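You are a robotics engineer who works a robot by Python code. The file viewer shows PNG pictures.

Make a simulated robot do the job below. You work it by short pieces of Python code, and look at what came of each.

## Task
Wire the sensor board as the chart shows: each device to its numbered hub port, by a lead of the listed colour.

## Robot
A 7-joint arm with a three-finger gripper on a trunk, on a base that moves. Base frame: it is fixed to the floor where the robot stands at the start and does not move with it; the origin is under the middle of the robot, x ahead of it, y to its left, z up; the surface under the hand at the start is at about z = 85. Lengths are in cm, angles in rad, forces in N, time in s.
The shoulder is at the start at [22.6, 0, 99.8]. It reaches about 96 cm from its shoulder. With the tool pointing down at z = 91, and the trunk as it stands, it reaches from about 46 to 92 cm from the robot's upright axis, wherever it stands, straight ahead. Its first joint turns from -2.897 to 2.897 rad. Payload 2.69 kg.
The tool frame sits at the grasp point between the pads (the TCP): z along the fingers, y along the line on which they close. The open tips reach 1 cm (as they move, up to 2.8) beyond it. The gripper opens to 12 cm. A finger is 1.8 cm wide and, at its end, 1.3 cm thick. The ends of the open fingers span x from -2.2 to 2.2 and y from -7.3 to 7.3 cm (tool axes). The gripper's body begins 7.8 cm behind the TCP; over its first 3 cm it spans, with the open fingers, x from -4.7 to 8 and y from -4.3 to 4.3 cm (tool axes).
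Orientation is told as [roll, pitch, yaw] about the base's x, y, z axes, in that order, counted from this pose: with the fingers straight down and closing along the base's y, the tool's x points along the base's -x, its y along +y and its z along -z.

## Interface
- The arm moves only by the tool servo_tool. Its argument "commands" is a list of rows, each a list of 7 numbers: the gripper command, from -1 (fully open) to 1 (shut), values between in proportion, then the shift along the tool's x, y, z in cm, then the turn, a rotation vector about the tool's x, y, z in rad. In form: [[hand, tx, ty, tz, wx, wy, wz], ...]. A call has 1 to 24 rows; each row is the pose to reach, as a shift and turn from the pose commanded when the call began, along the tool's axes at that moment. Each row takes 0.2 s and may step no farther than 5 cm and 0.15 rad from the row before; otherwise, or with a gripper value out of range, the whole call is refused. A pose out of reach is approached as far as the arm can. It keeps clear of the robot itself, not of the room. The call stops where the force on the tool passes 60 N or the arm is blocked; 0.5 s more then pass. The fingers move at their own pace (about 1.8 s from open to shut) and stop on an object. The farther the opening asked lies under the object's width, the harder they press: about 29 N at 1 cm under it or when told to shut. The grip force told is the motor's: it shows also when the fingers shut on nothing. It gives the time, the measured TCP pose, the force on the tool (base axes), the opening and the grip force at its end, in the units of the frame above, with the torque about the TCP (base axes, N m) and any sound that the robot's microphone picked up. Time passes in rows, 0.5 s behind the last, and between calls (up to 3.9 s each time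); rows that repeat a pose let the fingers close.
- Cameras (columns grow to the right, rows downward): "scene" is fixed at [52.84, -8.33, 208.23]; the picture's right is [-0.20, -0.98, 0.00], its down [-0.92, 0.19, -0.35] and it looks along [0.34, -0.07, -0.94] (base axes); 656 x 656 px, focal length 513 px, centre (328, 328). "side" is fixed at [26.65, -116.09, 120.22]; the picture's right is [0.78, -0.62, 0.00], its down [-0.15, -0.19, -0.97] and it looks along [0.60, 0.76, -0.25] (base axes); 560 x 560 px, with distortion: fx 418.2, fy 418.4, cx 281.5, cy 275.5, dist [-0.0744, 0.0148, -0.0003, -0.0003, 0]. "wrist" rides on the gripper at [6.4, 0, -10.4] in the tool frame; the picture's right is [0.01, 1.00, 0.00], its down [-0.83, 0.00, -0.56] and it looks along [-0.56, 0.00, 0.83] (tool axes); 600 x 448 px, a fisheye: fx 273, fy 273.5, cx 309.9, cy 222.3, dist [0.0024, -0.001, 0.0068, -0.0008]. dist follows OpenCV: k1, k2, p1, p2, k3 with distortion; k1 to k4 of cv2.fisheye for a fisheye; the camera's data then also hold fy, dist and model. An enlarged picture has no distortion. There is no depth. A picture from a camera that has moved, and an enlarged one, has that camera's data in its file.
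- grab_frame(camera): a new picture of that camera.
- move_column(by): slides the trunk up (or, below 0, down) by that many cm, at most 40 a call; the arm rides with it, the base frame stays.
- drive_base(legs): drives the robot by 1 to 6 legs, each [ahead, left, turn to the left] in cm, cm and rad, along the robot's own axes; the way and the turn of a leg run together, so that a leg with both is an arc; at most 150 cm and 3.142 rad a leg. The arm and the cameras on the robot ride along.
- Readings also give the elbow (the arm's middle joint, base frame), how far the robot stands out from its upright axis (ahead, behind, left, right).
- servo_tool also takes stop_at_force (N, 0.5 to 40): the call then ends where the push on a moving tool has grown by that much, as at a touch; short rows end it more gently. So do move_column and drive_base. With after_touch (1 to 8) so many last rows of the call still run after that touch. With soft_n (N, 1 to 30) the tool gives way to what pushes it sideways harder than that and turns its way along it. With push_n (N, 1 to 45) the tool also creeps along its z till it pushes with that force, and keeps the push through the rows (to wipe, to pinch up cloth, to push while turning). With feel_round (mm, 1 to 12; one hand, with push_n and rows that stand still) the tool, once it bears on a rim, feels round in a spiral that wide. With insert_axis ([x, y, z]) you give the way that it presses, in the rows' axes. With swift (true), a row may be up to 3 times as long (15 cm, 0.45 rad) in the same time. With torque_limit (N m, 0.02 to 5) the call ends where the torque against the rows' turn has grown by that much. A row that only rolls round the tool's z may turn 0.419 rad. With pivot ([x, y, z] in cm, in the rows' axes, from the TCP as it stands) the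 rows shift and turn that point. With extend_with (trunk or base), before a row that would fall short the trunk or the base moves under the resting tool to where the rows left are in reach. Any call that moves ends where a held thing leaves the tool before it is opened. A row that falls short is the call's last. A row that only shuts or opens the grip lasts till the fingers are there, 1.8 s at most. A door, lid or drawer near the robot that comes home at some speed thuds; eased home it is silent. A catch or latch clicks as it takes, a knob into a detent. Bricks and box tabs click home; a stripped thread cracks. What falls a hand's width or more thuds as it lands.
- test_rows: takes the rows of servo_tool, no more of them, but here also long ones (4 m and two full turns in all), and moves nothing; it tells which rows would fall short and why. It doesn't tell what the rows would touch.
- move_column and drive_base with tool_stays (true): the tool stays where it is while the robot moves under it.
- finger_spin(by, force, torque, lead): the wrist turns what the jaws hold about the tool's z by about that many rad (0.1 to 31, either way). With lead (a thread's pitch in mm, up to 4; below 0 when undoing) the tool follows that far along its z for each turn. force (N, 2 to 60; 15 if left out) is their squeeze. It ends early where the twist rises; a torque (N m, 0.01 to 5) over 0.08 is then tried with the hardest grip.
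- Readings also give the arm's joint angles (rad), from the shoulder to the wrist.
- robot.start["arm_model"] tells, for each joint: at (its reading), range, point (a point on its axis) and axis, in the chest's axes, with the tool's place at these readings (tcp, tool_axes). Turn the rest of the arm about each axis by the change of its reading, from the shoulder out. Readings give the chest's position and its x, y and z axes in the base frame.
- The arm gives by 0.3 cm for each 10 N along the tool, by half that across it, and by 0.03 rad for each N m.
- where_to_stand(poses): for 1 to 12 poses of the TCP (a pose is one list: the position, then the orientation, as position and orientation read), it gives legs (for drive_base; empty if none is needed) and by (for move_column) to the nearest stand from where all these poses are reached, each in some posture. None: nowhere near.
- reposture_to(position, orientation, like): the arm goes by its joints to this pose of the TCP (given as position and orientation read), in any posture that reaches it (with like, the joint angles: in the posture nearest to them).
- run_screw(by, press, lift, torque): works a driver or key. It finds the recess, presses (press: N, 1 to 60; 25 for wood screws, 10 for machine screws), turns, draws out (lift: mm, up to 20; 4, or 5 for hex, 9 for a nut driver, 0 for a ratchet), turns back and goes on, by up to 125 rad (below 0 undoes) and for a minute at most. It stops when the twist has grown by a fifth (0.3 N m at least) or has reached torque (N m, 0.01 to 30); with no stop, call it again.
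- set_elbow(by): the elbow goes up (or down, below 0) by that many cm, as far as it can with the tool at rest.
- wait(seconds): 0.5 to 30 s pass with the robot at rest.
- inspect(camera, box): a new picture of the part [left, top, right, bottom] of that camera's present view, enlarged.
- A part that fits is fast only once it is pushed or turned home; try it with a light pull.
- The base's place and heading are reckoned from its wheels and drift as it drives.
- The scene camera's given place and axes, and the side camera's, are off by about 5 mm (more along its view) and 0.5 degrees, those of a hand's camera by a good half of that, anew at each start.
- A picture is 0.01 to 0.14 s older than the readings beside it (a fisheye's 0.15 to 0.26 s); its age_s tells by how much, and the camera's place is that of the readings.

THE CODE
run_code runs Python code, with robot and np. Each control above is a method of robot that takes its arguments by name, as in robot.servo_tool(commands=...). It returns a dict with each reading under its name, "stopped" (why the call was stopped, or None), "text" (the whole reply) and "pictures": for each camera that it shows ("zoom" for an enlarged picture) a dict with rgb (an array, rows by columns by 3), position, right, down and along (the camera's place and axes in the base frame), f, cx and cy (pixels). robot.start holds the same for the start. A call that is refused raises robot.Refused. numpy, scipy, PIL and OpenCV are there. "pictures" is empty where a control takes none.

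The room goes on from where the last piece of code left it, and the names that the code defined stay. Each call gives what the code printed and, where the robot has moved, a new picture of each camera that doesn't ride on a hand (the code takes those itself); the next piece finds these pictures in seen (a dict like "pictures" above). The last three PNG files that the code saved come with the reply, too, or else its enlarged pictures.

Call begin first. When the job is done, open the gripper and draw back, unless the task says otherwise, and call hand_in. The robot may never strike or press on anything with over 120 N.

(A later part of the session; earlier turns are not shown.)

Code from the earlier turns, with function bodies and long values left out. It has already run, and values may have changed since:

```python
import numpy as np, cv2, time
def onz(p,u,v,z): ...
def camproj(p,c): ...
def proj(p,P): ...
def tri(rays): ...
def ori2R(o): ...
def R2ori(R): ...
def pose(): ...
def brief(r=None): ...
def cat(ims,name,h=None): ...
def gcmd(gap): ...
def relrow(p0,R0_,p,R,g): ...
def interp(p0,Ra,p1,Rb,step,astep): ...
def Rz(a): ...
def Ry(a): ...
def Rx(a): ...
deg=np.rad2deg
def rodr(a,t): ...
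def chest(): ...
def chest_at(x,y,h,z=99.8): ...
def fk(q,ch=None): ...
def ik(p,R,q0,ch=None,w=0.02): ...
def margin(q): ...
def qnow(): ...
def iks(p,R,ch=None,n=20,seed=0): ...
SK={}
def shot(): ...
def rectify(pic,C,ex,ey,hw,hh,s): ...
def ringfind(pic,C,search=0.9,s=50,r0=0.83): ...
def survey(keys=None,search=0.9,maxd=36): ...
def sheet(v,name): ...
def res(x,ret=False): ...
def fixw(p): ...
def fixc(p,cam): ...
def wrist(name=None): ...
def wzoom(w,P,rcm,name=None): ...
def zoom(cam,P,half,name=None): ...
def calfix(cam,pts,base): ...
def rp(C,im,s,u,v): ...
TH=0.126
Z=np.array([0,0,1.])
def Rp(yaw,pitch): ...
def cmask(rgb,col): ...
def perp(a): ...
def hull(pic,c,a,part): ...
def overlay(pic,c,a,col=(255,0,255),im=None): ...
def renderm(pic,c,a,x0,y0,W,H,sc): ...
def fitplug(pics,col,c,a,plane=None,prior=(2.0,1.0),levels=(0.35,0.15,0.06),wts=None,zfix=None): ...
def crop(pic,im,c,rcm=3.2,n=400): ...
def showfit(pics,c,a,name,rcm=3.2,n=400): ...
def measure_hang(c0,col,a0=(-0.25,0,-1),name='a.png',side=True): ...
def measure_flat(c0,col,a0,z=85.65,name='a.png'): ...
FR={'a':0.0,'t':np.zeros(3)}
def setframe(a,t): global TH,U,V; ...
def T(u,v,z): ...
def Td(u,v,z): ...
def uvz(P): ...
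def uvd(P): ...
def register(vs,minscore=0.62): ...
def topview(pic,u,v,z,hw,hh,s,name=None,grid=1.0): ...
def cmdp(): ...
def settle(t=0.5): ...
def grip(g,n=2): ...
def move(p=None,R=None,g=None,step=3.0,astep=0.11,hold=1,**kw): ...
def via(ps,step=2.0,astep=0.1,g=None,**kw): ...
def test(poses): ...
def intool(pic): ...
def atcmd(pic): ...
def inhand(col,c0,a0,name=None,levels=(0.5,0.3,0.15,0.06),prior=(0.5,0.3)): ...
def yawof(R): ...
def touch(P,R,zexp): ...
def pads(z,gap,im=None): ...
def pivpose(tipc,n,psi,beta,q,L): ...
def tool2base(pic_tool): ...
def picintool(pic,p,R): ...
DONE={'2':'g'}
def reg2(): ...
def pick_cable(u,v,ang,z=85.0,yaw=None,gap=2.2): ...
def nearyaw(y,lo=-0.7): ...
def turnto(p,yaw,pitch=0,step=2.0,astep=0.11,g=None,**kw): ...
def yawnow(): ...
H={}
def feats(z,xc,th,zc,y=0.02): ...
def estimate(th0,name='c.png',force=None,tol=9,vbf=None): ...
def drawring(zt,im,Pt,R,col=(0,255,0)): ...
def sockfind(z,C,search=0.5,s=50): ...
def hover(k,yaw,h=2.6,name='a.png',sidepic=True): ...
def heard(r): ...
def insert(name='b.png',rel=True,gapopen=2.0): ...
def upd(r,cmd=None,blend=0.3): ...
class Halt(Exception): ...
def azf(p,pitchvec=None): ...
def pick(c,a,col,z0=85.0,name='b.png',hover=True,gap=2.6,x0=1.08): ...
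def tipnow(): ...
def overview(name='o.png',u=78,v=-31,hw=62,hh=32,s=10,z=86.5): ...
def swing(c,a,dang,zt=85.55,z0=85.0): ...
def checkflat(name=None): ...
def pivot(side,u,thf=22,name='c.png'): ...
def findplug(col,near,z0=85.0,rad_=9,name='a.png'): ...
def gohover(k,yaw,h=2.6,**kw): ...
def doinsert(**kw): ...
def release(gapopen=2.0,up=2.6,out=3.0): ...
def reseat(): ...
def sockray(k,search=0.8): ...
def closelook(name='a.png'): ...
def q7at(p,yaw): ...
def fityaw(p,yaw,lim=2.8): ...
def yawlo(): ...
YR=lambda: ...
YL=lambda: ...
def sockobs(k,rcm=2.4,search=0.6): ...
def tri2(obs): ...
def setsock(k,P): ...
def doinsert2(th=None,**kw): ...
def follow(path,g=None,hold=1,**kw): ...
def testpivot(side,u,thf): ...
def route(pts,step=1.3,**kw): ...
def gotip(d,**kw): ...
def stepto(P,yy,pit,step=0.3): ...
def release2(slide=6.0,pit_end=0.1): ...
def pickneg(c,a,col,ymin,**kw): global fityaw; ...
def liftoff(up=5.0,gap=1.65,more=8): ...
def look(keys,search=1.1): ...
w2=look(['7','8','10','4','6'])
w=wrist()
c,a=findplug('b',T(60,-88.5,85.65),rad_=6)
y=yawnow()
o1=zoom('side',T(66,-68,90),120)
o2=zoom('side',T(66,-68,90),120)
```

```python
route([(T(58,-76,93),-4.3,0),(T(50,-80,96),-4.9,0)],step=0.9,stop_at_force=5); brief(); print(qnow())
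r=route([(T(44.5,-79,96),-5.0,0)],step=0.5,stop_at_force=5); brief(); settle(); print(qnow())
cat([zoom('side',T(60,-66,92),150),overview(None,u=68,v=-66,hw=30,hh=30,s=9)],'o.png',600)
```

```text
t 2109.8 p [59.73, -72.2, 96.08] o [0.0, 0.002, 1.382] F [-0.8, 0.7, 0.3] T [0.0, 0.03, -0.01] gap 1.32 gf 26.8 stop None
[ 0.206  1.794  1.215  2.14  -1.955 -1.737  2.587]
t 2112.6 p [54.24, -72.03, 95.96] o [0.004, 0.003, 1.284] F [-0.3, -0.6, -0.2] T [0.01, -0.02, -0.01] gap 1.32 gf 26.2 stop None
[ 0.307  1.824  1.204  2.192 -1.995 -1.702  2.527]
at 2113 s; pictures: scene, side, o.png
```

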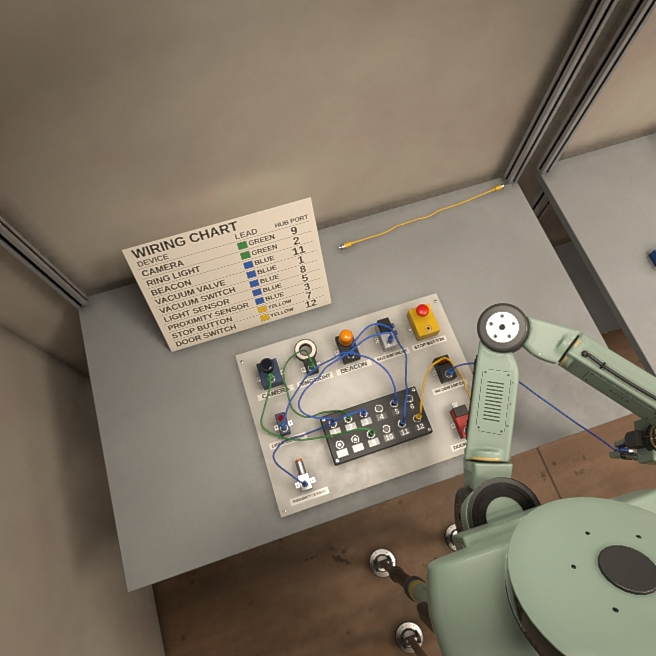

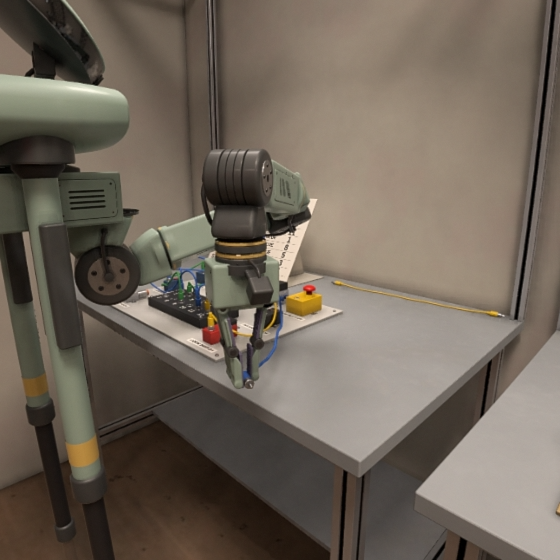

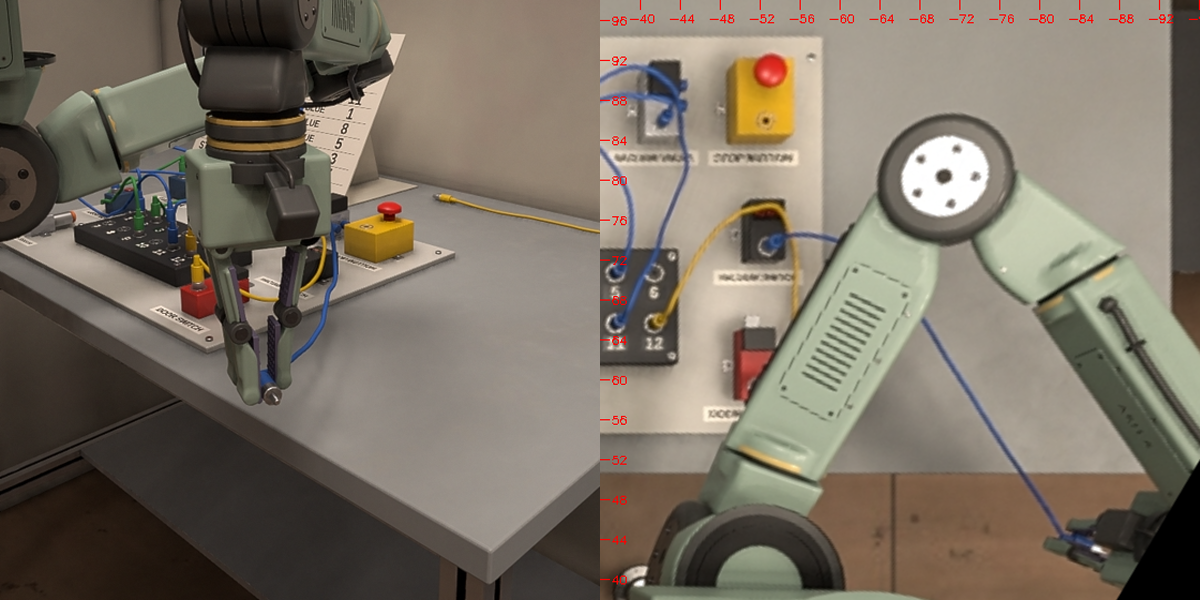

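```python
route([(T(60,-79,101),-4.6,0)],step=1.2)
r=robot.drive_base(legs=[[-7.5,0,0],[0,14.5,0]]); upd(r); brief(); print(r['stopped'])
b=np.array(r['robot x, y, heading']); print(b,uvz([b[0],b[1],0]), uvz(pose()[0]),yawnow(),qnow())
```

```text
t 2118.9 p [60.67, -56.47, 101.07] o [0.003, 0.0, 1.683] F [-0.1, 0.1, -0.5] T [0.01, 0.01, 0.01] gap 1.32 gf 26.6 stop None
None
[ 15.66  -25.88    0.105] [ 12.385 -28.294   0.   ] [ 53.038 -64.475 101.07 ] -4.600185307179586 [ 0.023  1.831  1.14   1.986 -1.995 -1.838  2.585]
at 2119 s; pictures: scene, side
```

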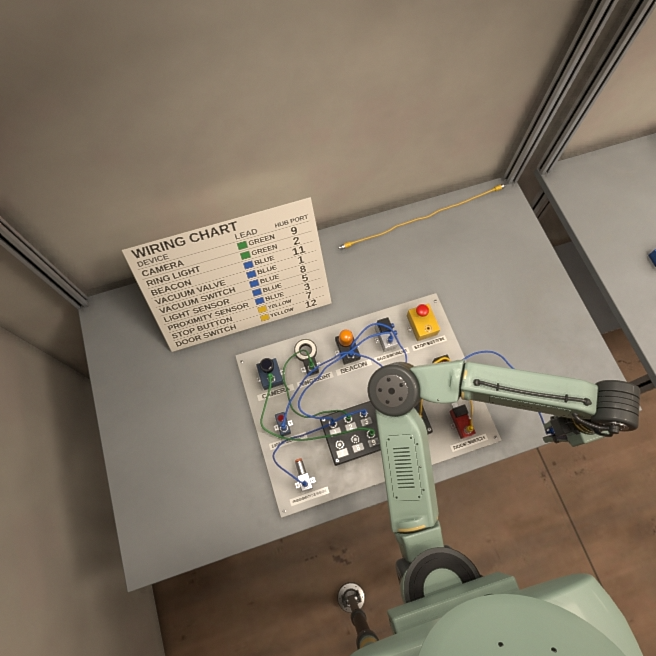

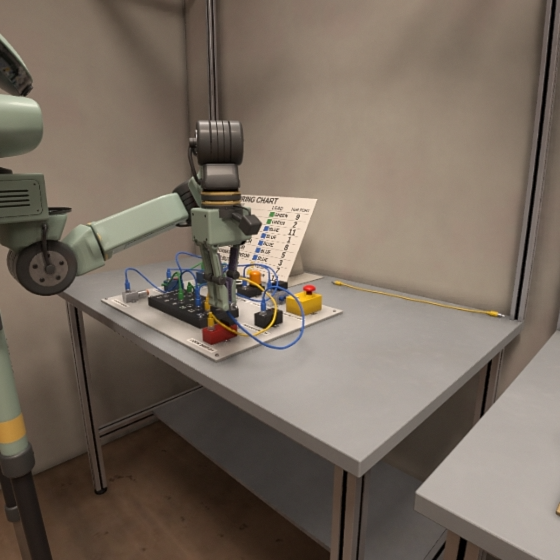

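```python
print({k:round(SK[k][2],2) for k in ('door','prox','vsw','stop')}, uvz(SK['door']))
route([(T(55,-65,101),-3.2,0),(T(60,-63,101),YR()-0.3,0),(T(64,-55,104),YR(),0)],step=1.0); obsR=[]
settle(0.6); w=wrist()
for k in ('stop','10','6','4','8','7'):
    print(k,np.round(proj(w,SK[k])))
route([(T(64,-42,106),YR()+0.1,0)],step=1.0)
w2=look(['10','4','6','8'])
cat([w,w2,zoom('side',T(66,-55,95),100)],'a.png',500)
```

```text
{'door': np.float64(88.72), 'prox': np.float64(88.32), 'vsw': np.float64(88.9), 'stop': np.float64(90.01)} [ 59.229 -50.934  88.723]
would fall short: row 3 (row 3: joint 6, 7 at its end (1 is at the shoulder); short by 4.6 cm and 2.915 rad; another posture of the arm reaches the last pose; with extend_with the robot looks for a place from which the rows are in reach)
Traceback (most recent call last):
  File "code197", line 2, in <module>
    route([(T(55,-65,101),-3.2,0),(T(60,-63,101),YR()-0.3,0),(T(64,-55,104),YR(),0)],step=1.0); obsR=[]
    ~~~~~^^^^^^^^^^^^^^^^^^^^^^^^^^^^^^^^^^^^^^^^^^^^^^^^^^^^^^^^^^^^^^^^^^^^^^^^^^^^^^^^^^^^^
  File "code138", line 3, in route
    if 'every row' not in t: print(t); raise Halt('route')
                                       ^^^^^^^^^^^^^^^^^^^
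Halt: route
at 2120 s; pictures: scene, side
```

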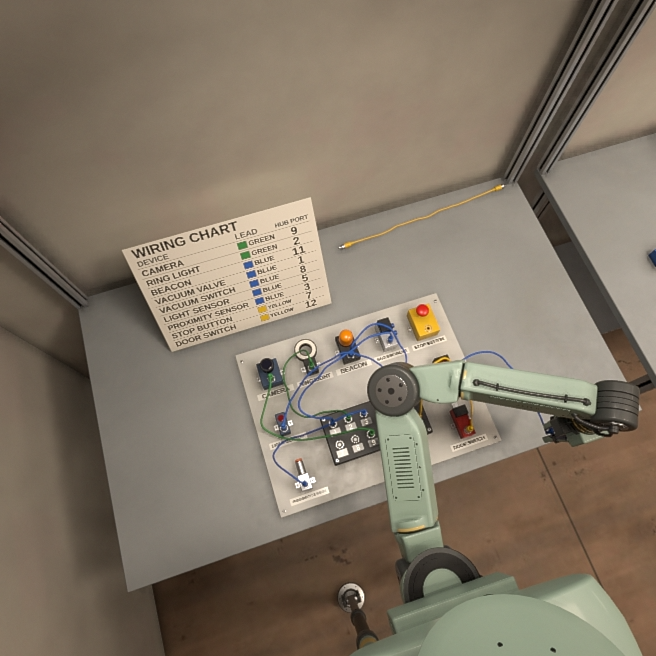

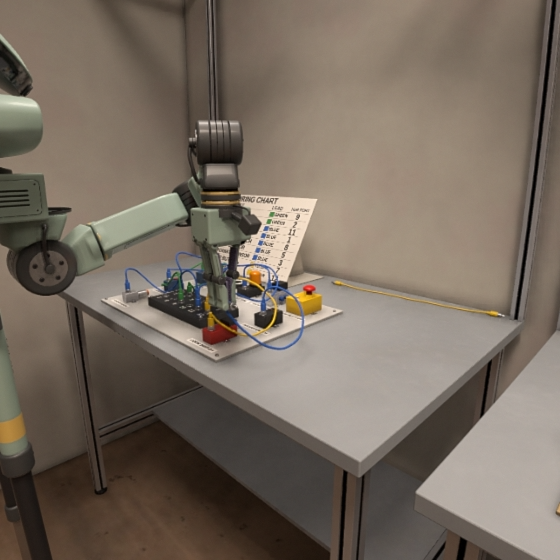

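```python
def route(pts,step=1.3,**kw):
    for p,y,pi_ in pts:
        if abs(y-yawnow())>3.0: raise Halt('turn too long')
        t=test([(p,Rp(y,pi_))])['text']
        if 'every row' not in t: print(t); raise Halt('route')
        r=turnto(p,y,pi_,step=step,**kw)
        if r['stopped']: raise Halt('touch')
    return r
route([(T(55,-65,103),-3.2,0),(T(58,-62,103),YR()-0.3,0),(T(60,-55,105),YR(),0)],step=1.0); obsR=[]
route([(T(62,-42,107),YR()+0.1,0)],step=1.0)
w2=look(['10','4','6','8'])
cat([w2,zoom('side',T(66,-50,97),100)],'a.png',560)
```

```text
10 (356, 44) [0.226 0.031] 0.9
4 (404, 54) [0.231 0.071] 0.93
6 (391, 122) [0.248 0.048] 0.93
at 2132 s; pictures: scene, side, a.png
```

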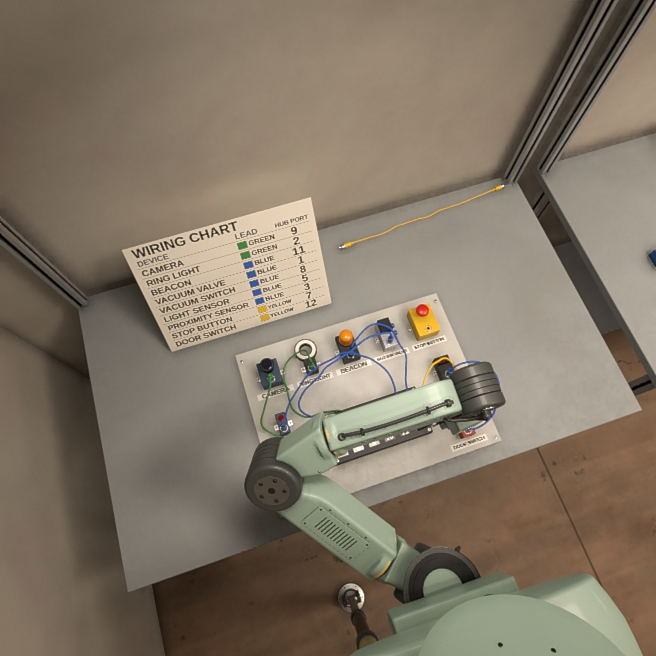

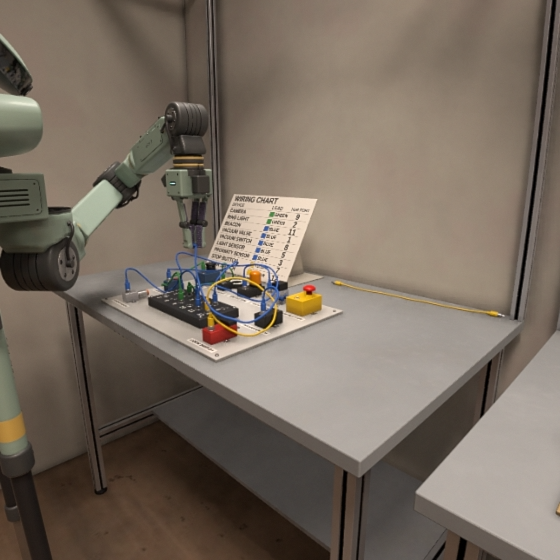

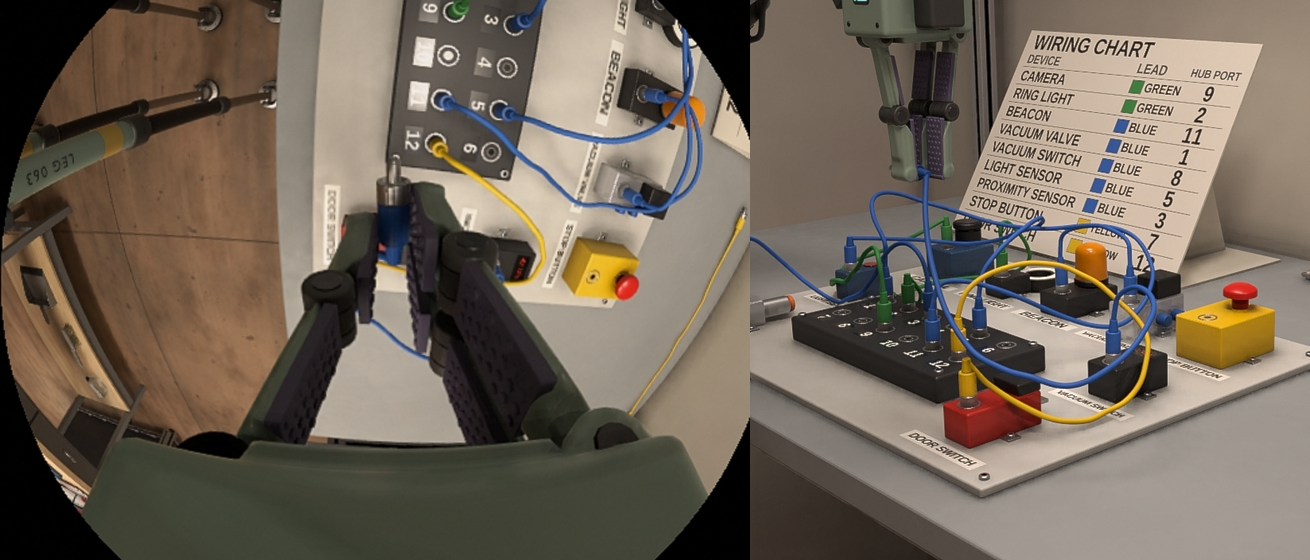

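```python
setframe(FR['a'],FR['t']+Td(0.23,0.05,0))
route([(T(56,-54,107),YR(),0),(T(54,-64,102),YR(),0),(T(57,-66,95),YR(),0),(T(58,-64.5,91.5),YR(),0)],step=0.9); settle()
checkflat('c.png'); print(testpivot('R',58,16))
zoom('side',T(64,-62,90),90,'z.png')
```

```text
check [1.082 0.007 2.316] [ 0.999 -0.047  0.   ] [0.87] gap 1.29
every row is in reach
at 2143 s; pictures: scene, side, c.png, z.png
```

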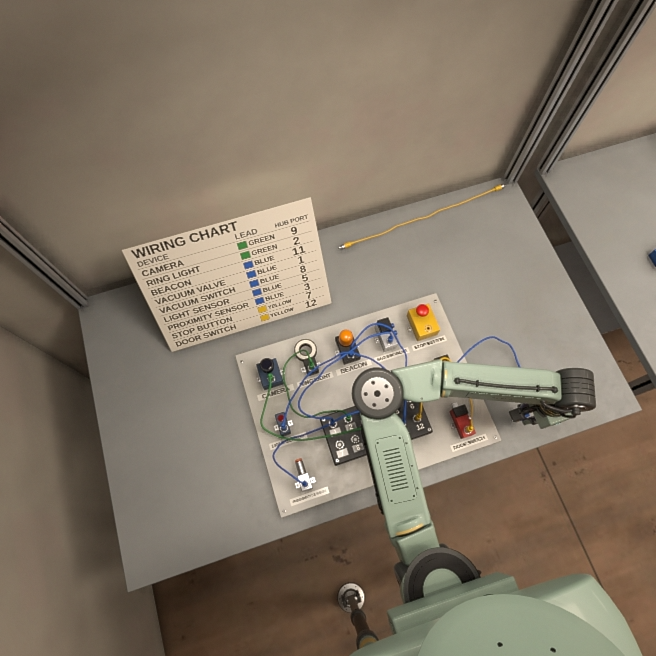

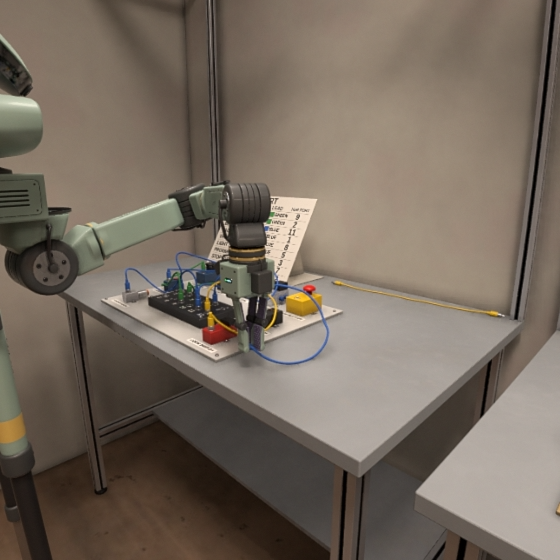

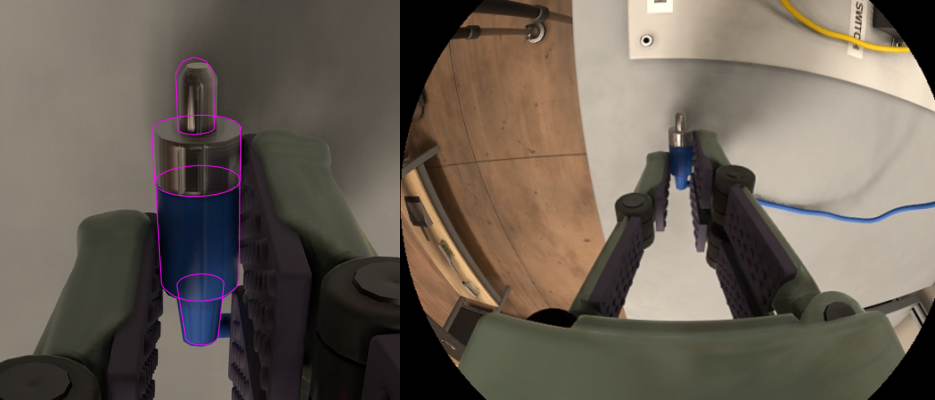

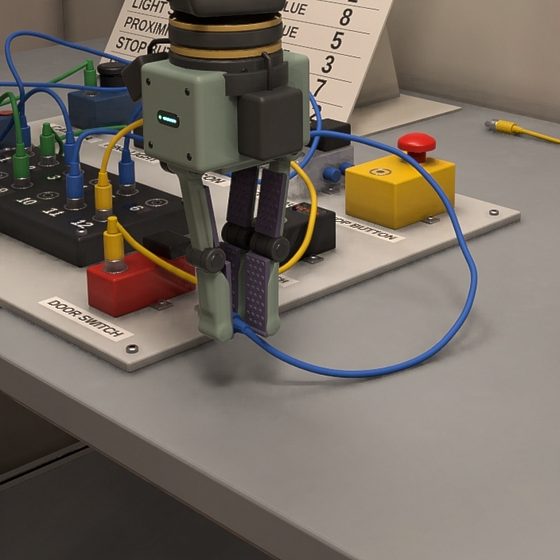

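```python
pivot('R',58,thf=16); brief()
zoom('side',T(60,-59,91),50,'z.png')
```

```text
check [1.081 0.007 2.316] [ 0.999 -0.047  0.   ] [0.81] gap 1.29
pivot F [-0.4, -4.1, 0.7] [-0.3, -1.1, 0.8]
gap 1.29 16.0
boundary 248.5 cone base 361.5 theta meas 7.3 used 7.3 c [0.87  0.02  2.545] tip [1.162 0.02  4.826]
t 2158.0 p [65.04, -50.77, 94.17] o [-0.002, -0.277, -1.44] F [0.2, -0.3, -1.1] T [-0.01, 0.0, 0.01] gap 1.29 gf 16.0 stop None
at 2158 s; pictures: scene, side, b2.png, c.png, z.png
```

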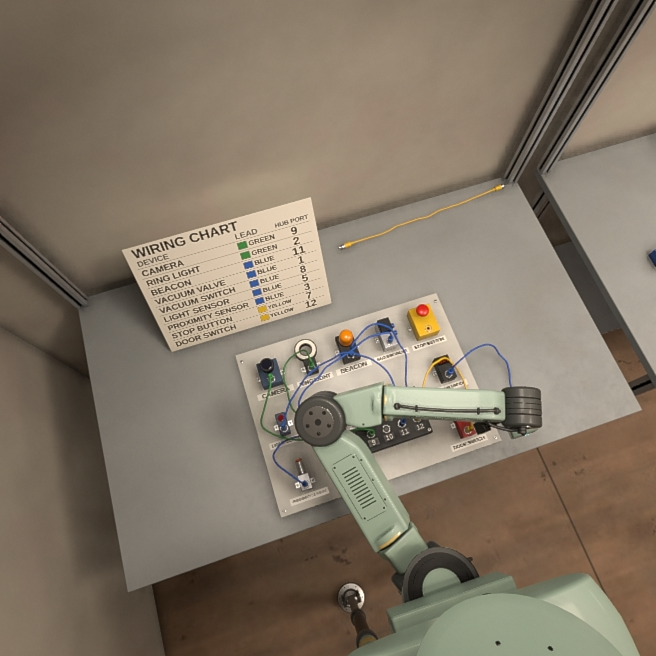

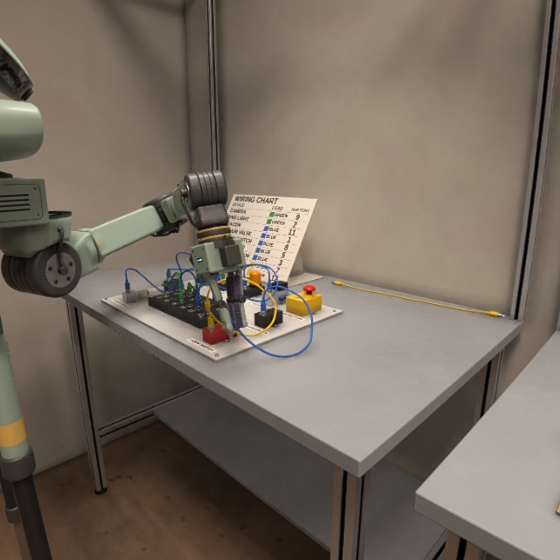

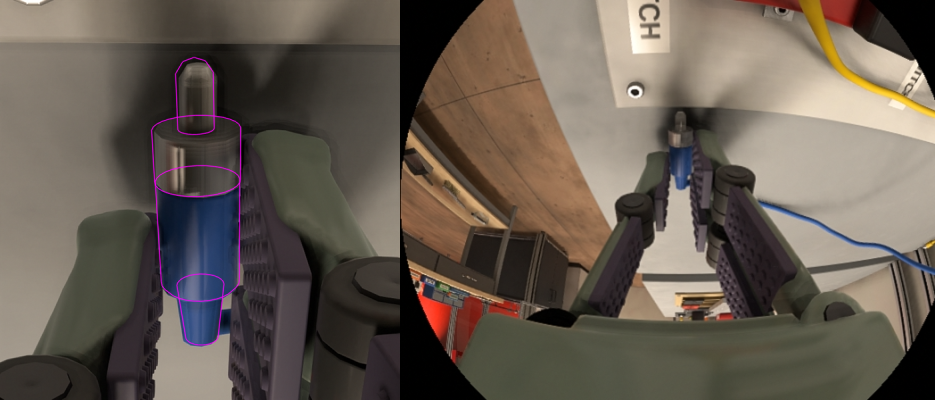

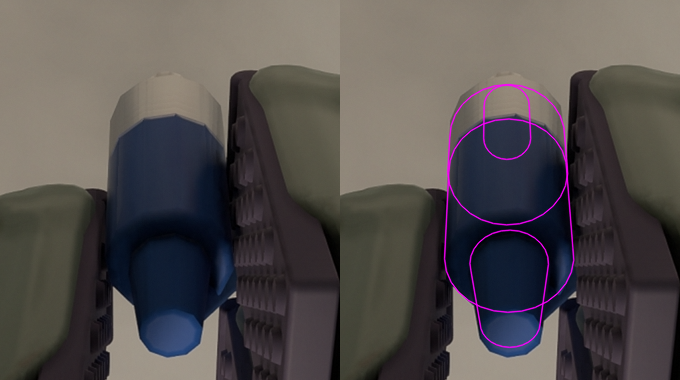

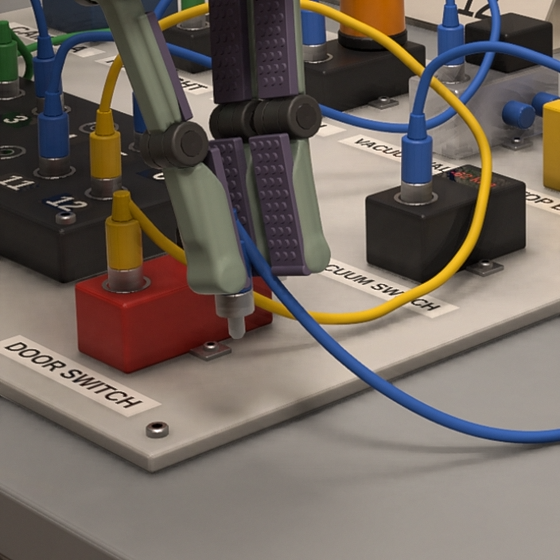

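```python
route([(T(58,-60,103),YR(),0),(T(61,-48,110),YR()+0.7,0),(T(64,-32,109),TH,-0.03)],step=1.0,stop_at_force=7); settle()
a1=zoom('side',T(66,-40,96),75)
estimate(9,tol=5,name='c.png')
route([(T(62,-25.7,104),TH,0.0),(T(61.8,-25.7,97),TH,0.0)],step=0.8,stop_at_force=6); settle(); print(qnow())
cat([a1,zoom('side',T(66,-32,94),45),wrist()],'a.png',560)
```

```text
boundary 246.5 cone base 364.5 theta meas 9.3 used 9.3 c [0.887 0.02  2.544] tip [1.258 0.02  4.814]
[-1.407  1.787  1.021  2.395 -2.131 -1.763 -1.122]
at 2183 s; pictures: scene, side, c.png, a.png
```

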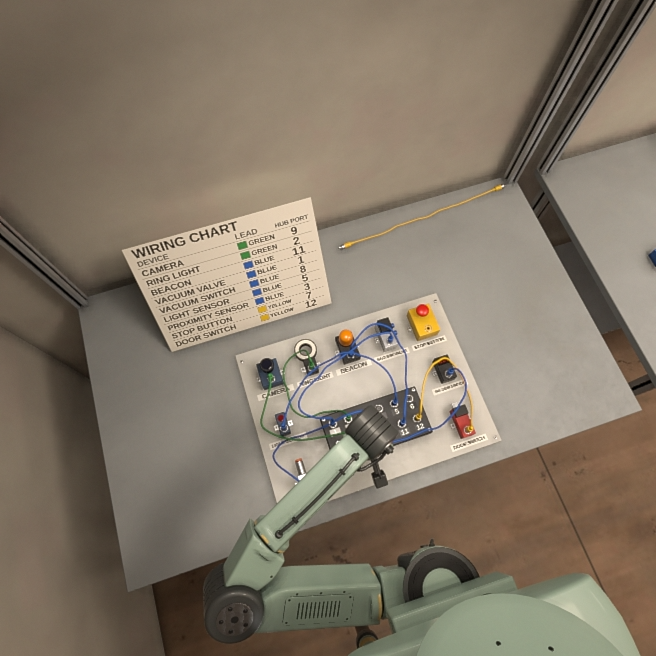

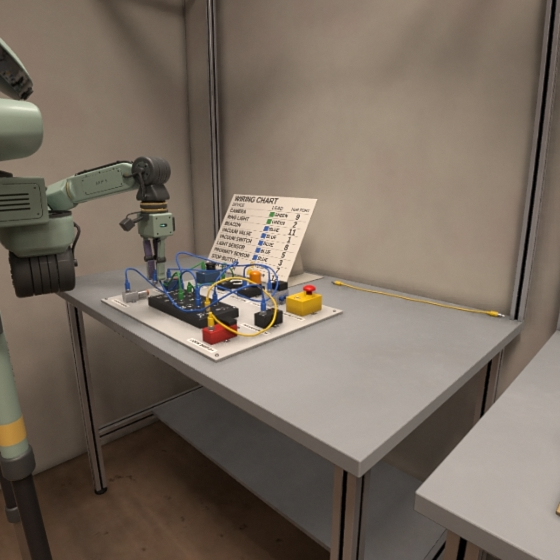

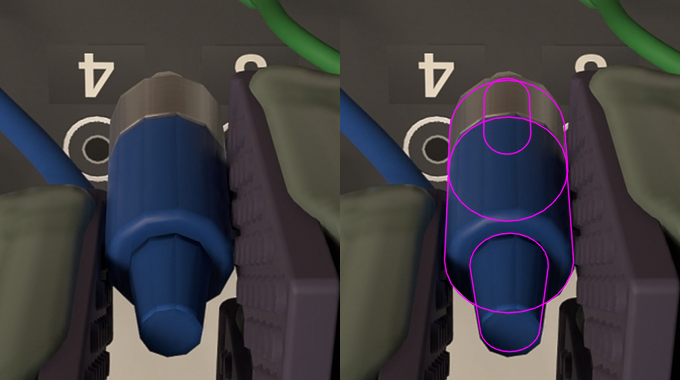

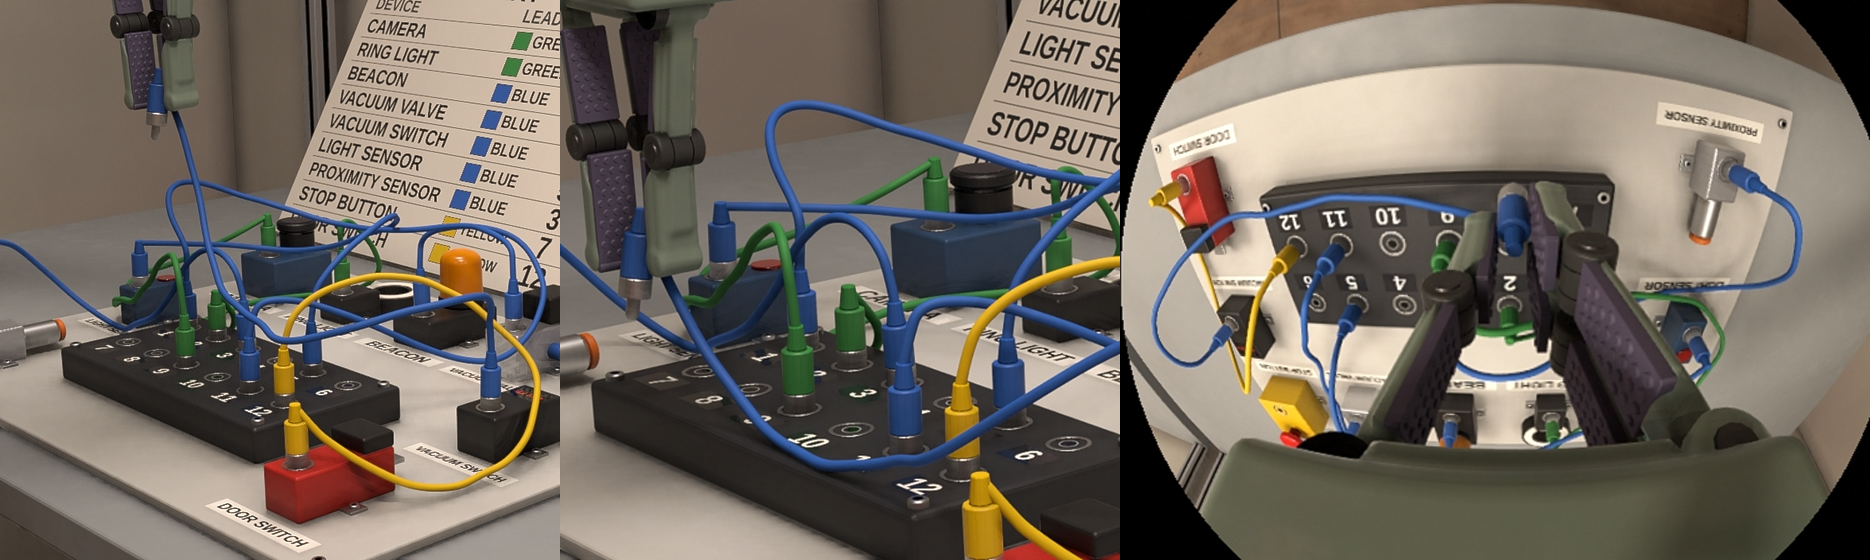

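```python
Ri=Rp(TH,-H['th'])
route([(T(61.8,-25.7,95.4),TH,0.0),(SK['8']+Z*2.0-Ri@H['tip']+Td(0.6,0,0),TH,-H['th'])],step=0.4,stop_at_force=5.5)
estimate(deg(H['th']),tol=4,name=None)
hover('8',TH,h=2.4); brief(); print(qnow()); closelook('z.png')
cat([zoom('side',SK['8']+Z*4,26),wrist()],'b.png',600)
```

```text
boundary 246.5 cone base 364.5 theta meas 9.3 used 9.3 c [0.887 0.02  2.544] tip [1.258 0.02  4.814]
socket 8 offset [-0.042 -0.015] score 0.91
t 2189.0 p [68.47, -16.22, 95.72] o [-0.005, -0.165, 0.135] F [-0.4, 0.0, -0.1] T [-0.02, 0.01, -0.02] gap 1.29 gf 16.4 stop None
[-1.401  1.752  1.065  2.417 -1.93  -1.677 -1.114]
at 2189 s; pictures: scene, side, a.png, z.png, b.png
```

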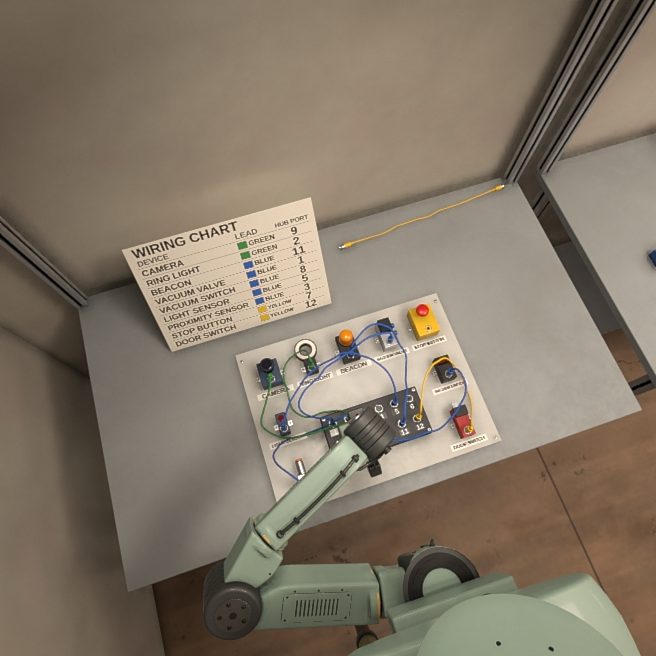

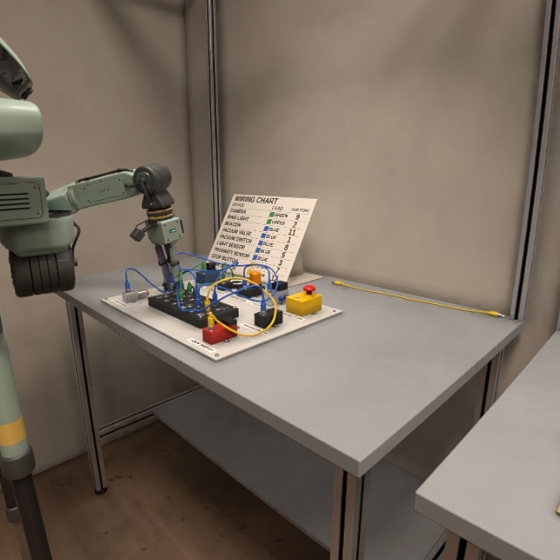

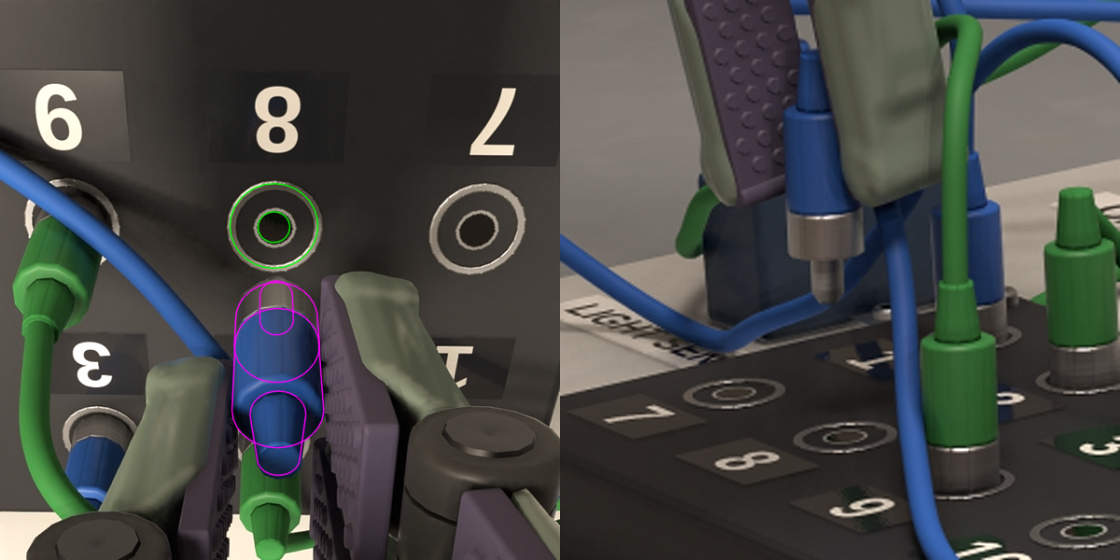

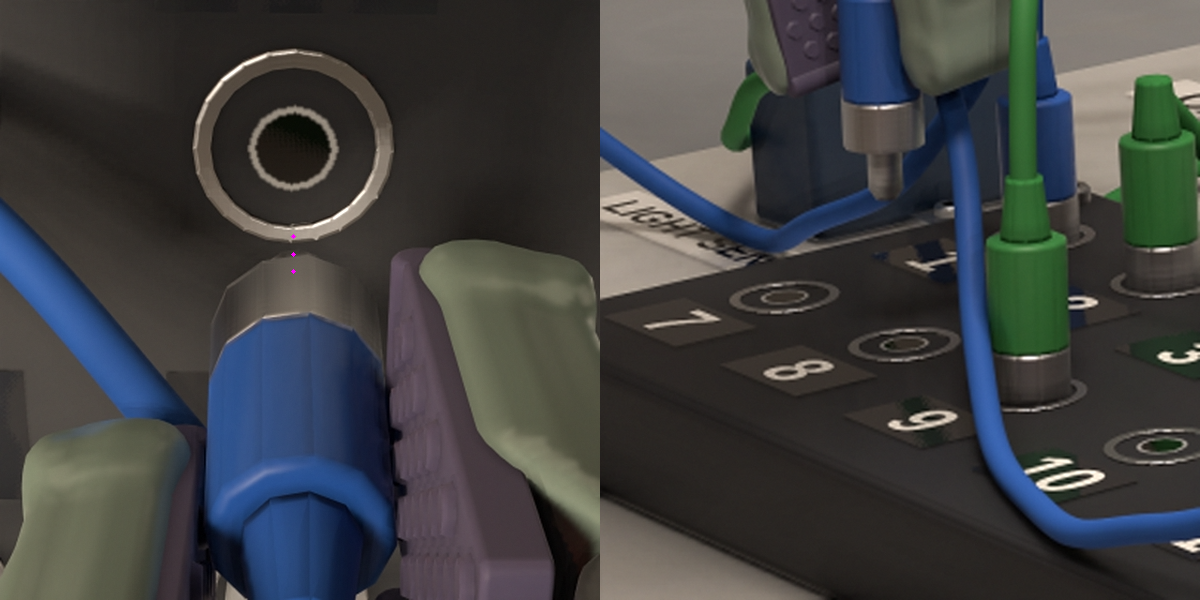

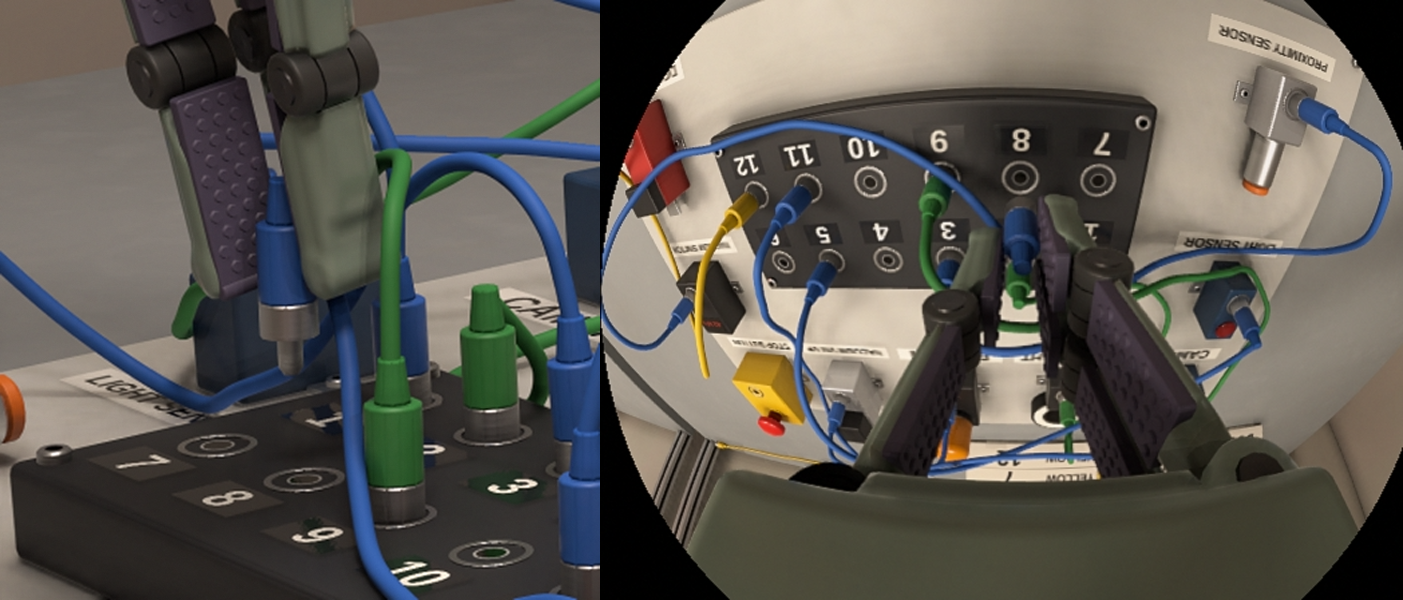

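```python
H['tgt']=H['tgt']+Td(0.11,0.0,0)
ok=doinsert2(rel=False); print(qnow())
cat([zoom('side',SK['8']+Z*2.5,14),robot.inspect(camera='wrist',box=[220,110,440,330])['pictures']['zoom']],'a.png',700)
```

```text
boundary 246.5 cone base 364.5 theta meas 9.3 used 9.3 c [0.887 0.02  2.544] tip [1.258 0.02  4.814]
  d 0.35 tip 0.2 F [-0.2 -0.5  0.1] []
  d -0.45 tip -0.45 F [-0.1  0.9  3.1] []
  d -1.0 tip -0.66 F [ 0.4  1.5 10.1] []
  d -1.55 tip -1.12 F [-2.7  2.1 13.3] ['heard: snap']
  d -1.74 tip -1.13 F [ 0.4  0.8 18.5] []
  d -0.92 tip -1.12 F [-0.5 -2.1 -3.6] []
snap pull -3.6 depth -1.13 lateral fix [-0.051  0.084]
  d -1.15 tip -1.12 F [ 0.1 -0.8  2.2] []
OK {'2': 'g', 'ring': 'g', '1': 'b', 'valve': 'b', '3': 'b', 'prox': 'b', '12': 'y', 'door': 'y', '5': 'b', 'light': 'b', 'cam': 'g', '9': 'g', '11': 'b', 'beacon': 'b', 'vsw': 'b'}
[-1.405  1.71   1.171  2.464 -1.829 -1.635 -1.127]
at 2200 s; pictures: scene, side, b.png, a.png
```

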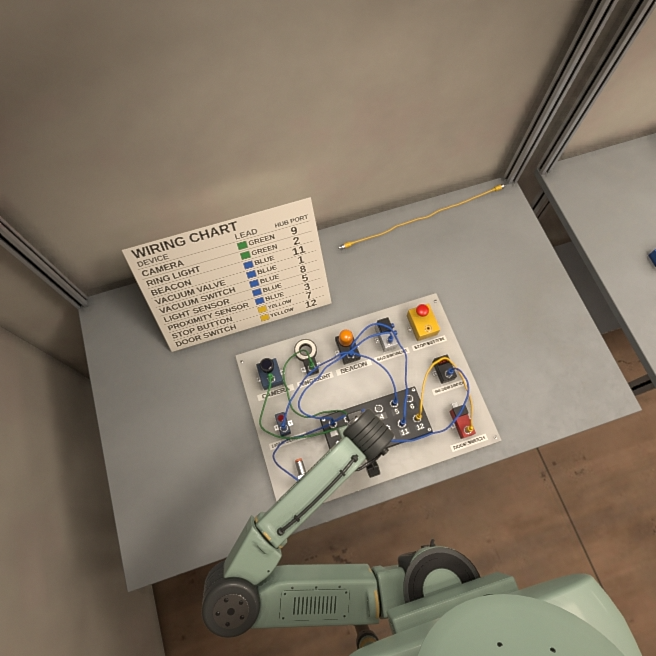

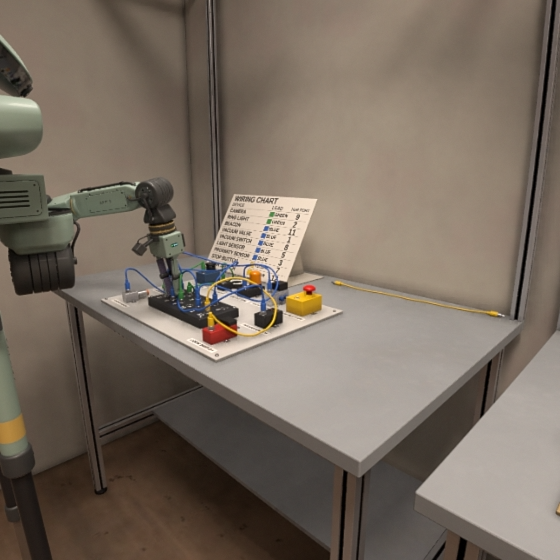

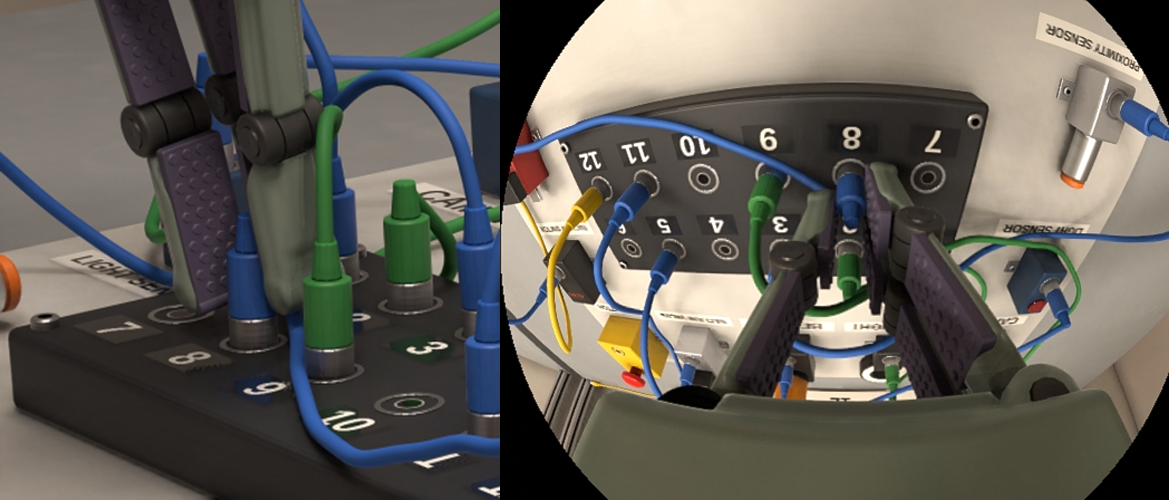

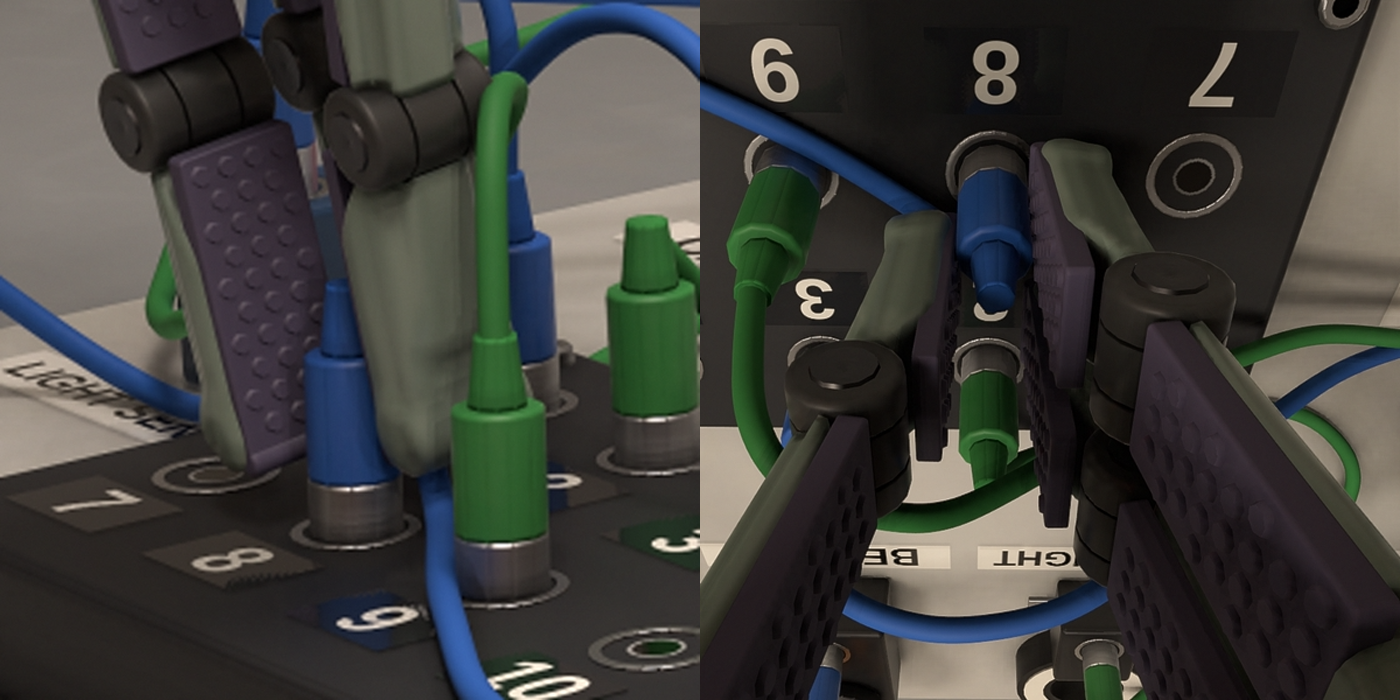

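```python
liftoff(up=5.0,gap=1.7,more=9); print(DONE)
route([(T(70,-40,109),TH-0.4,0),(T(84,-60,109),YR()+0.6,0)],step=2.2,g=gcmd(4)); settle()
cat([zoom('side',T(69,-32,92),45),zoom('scene',T(72,-32,90),105)],'a.png',800)
```

```text
{'2': 'g', 'ring': 'g', '1': 'b', 'valve': 'b', '3': 'b', 'prox': 'b', '12': 'y', 'door': 'y', '5': 'b', 'light': 'b', 'cam': 'g', '9': 'g', '11': 'b', 'beacon': 'b', 'vsw': 'b', '8': 'b'}
at 2217 s; pictures: scene, side, a.png
```

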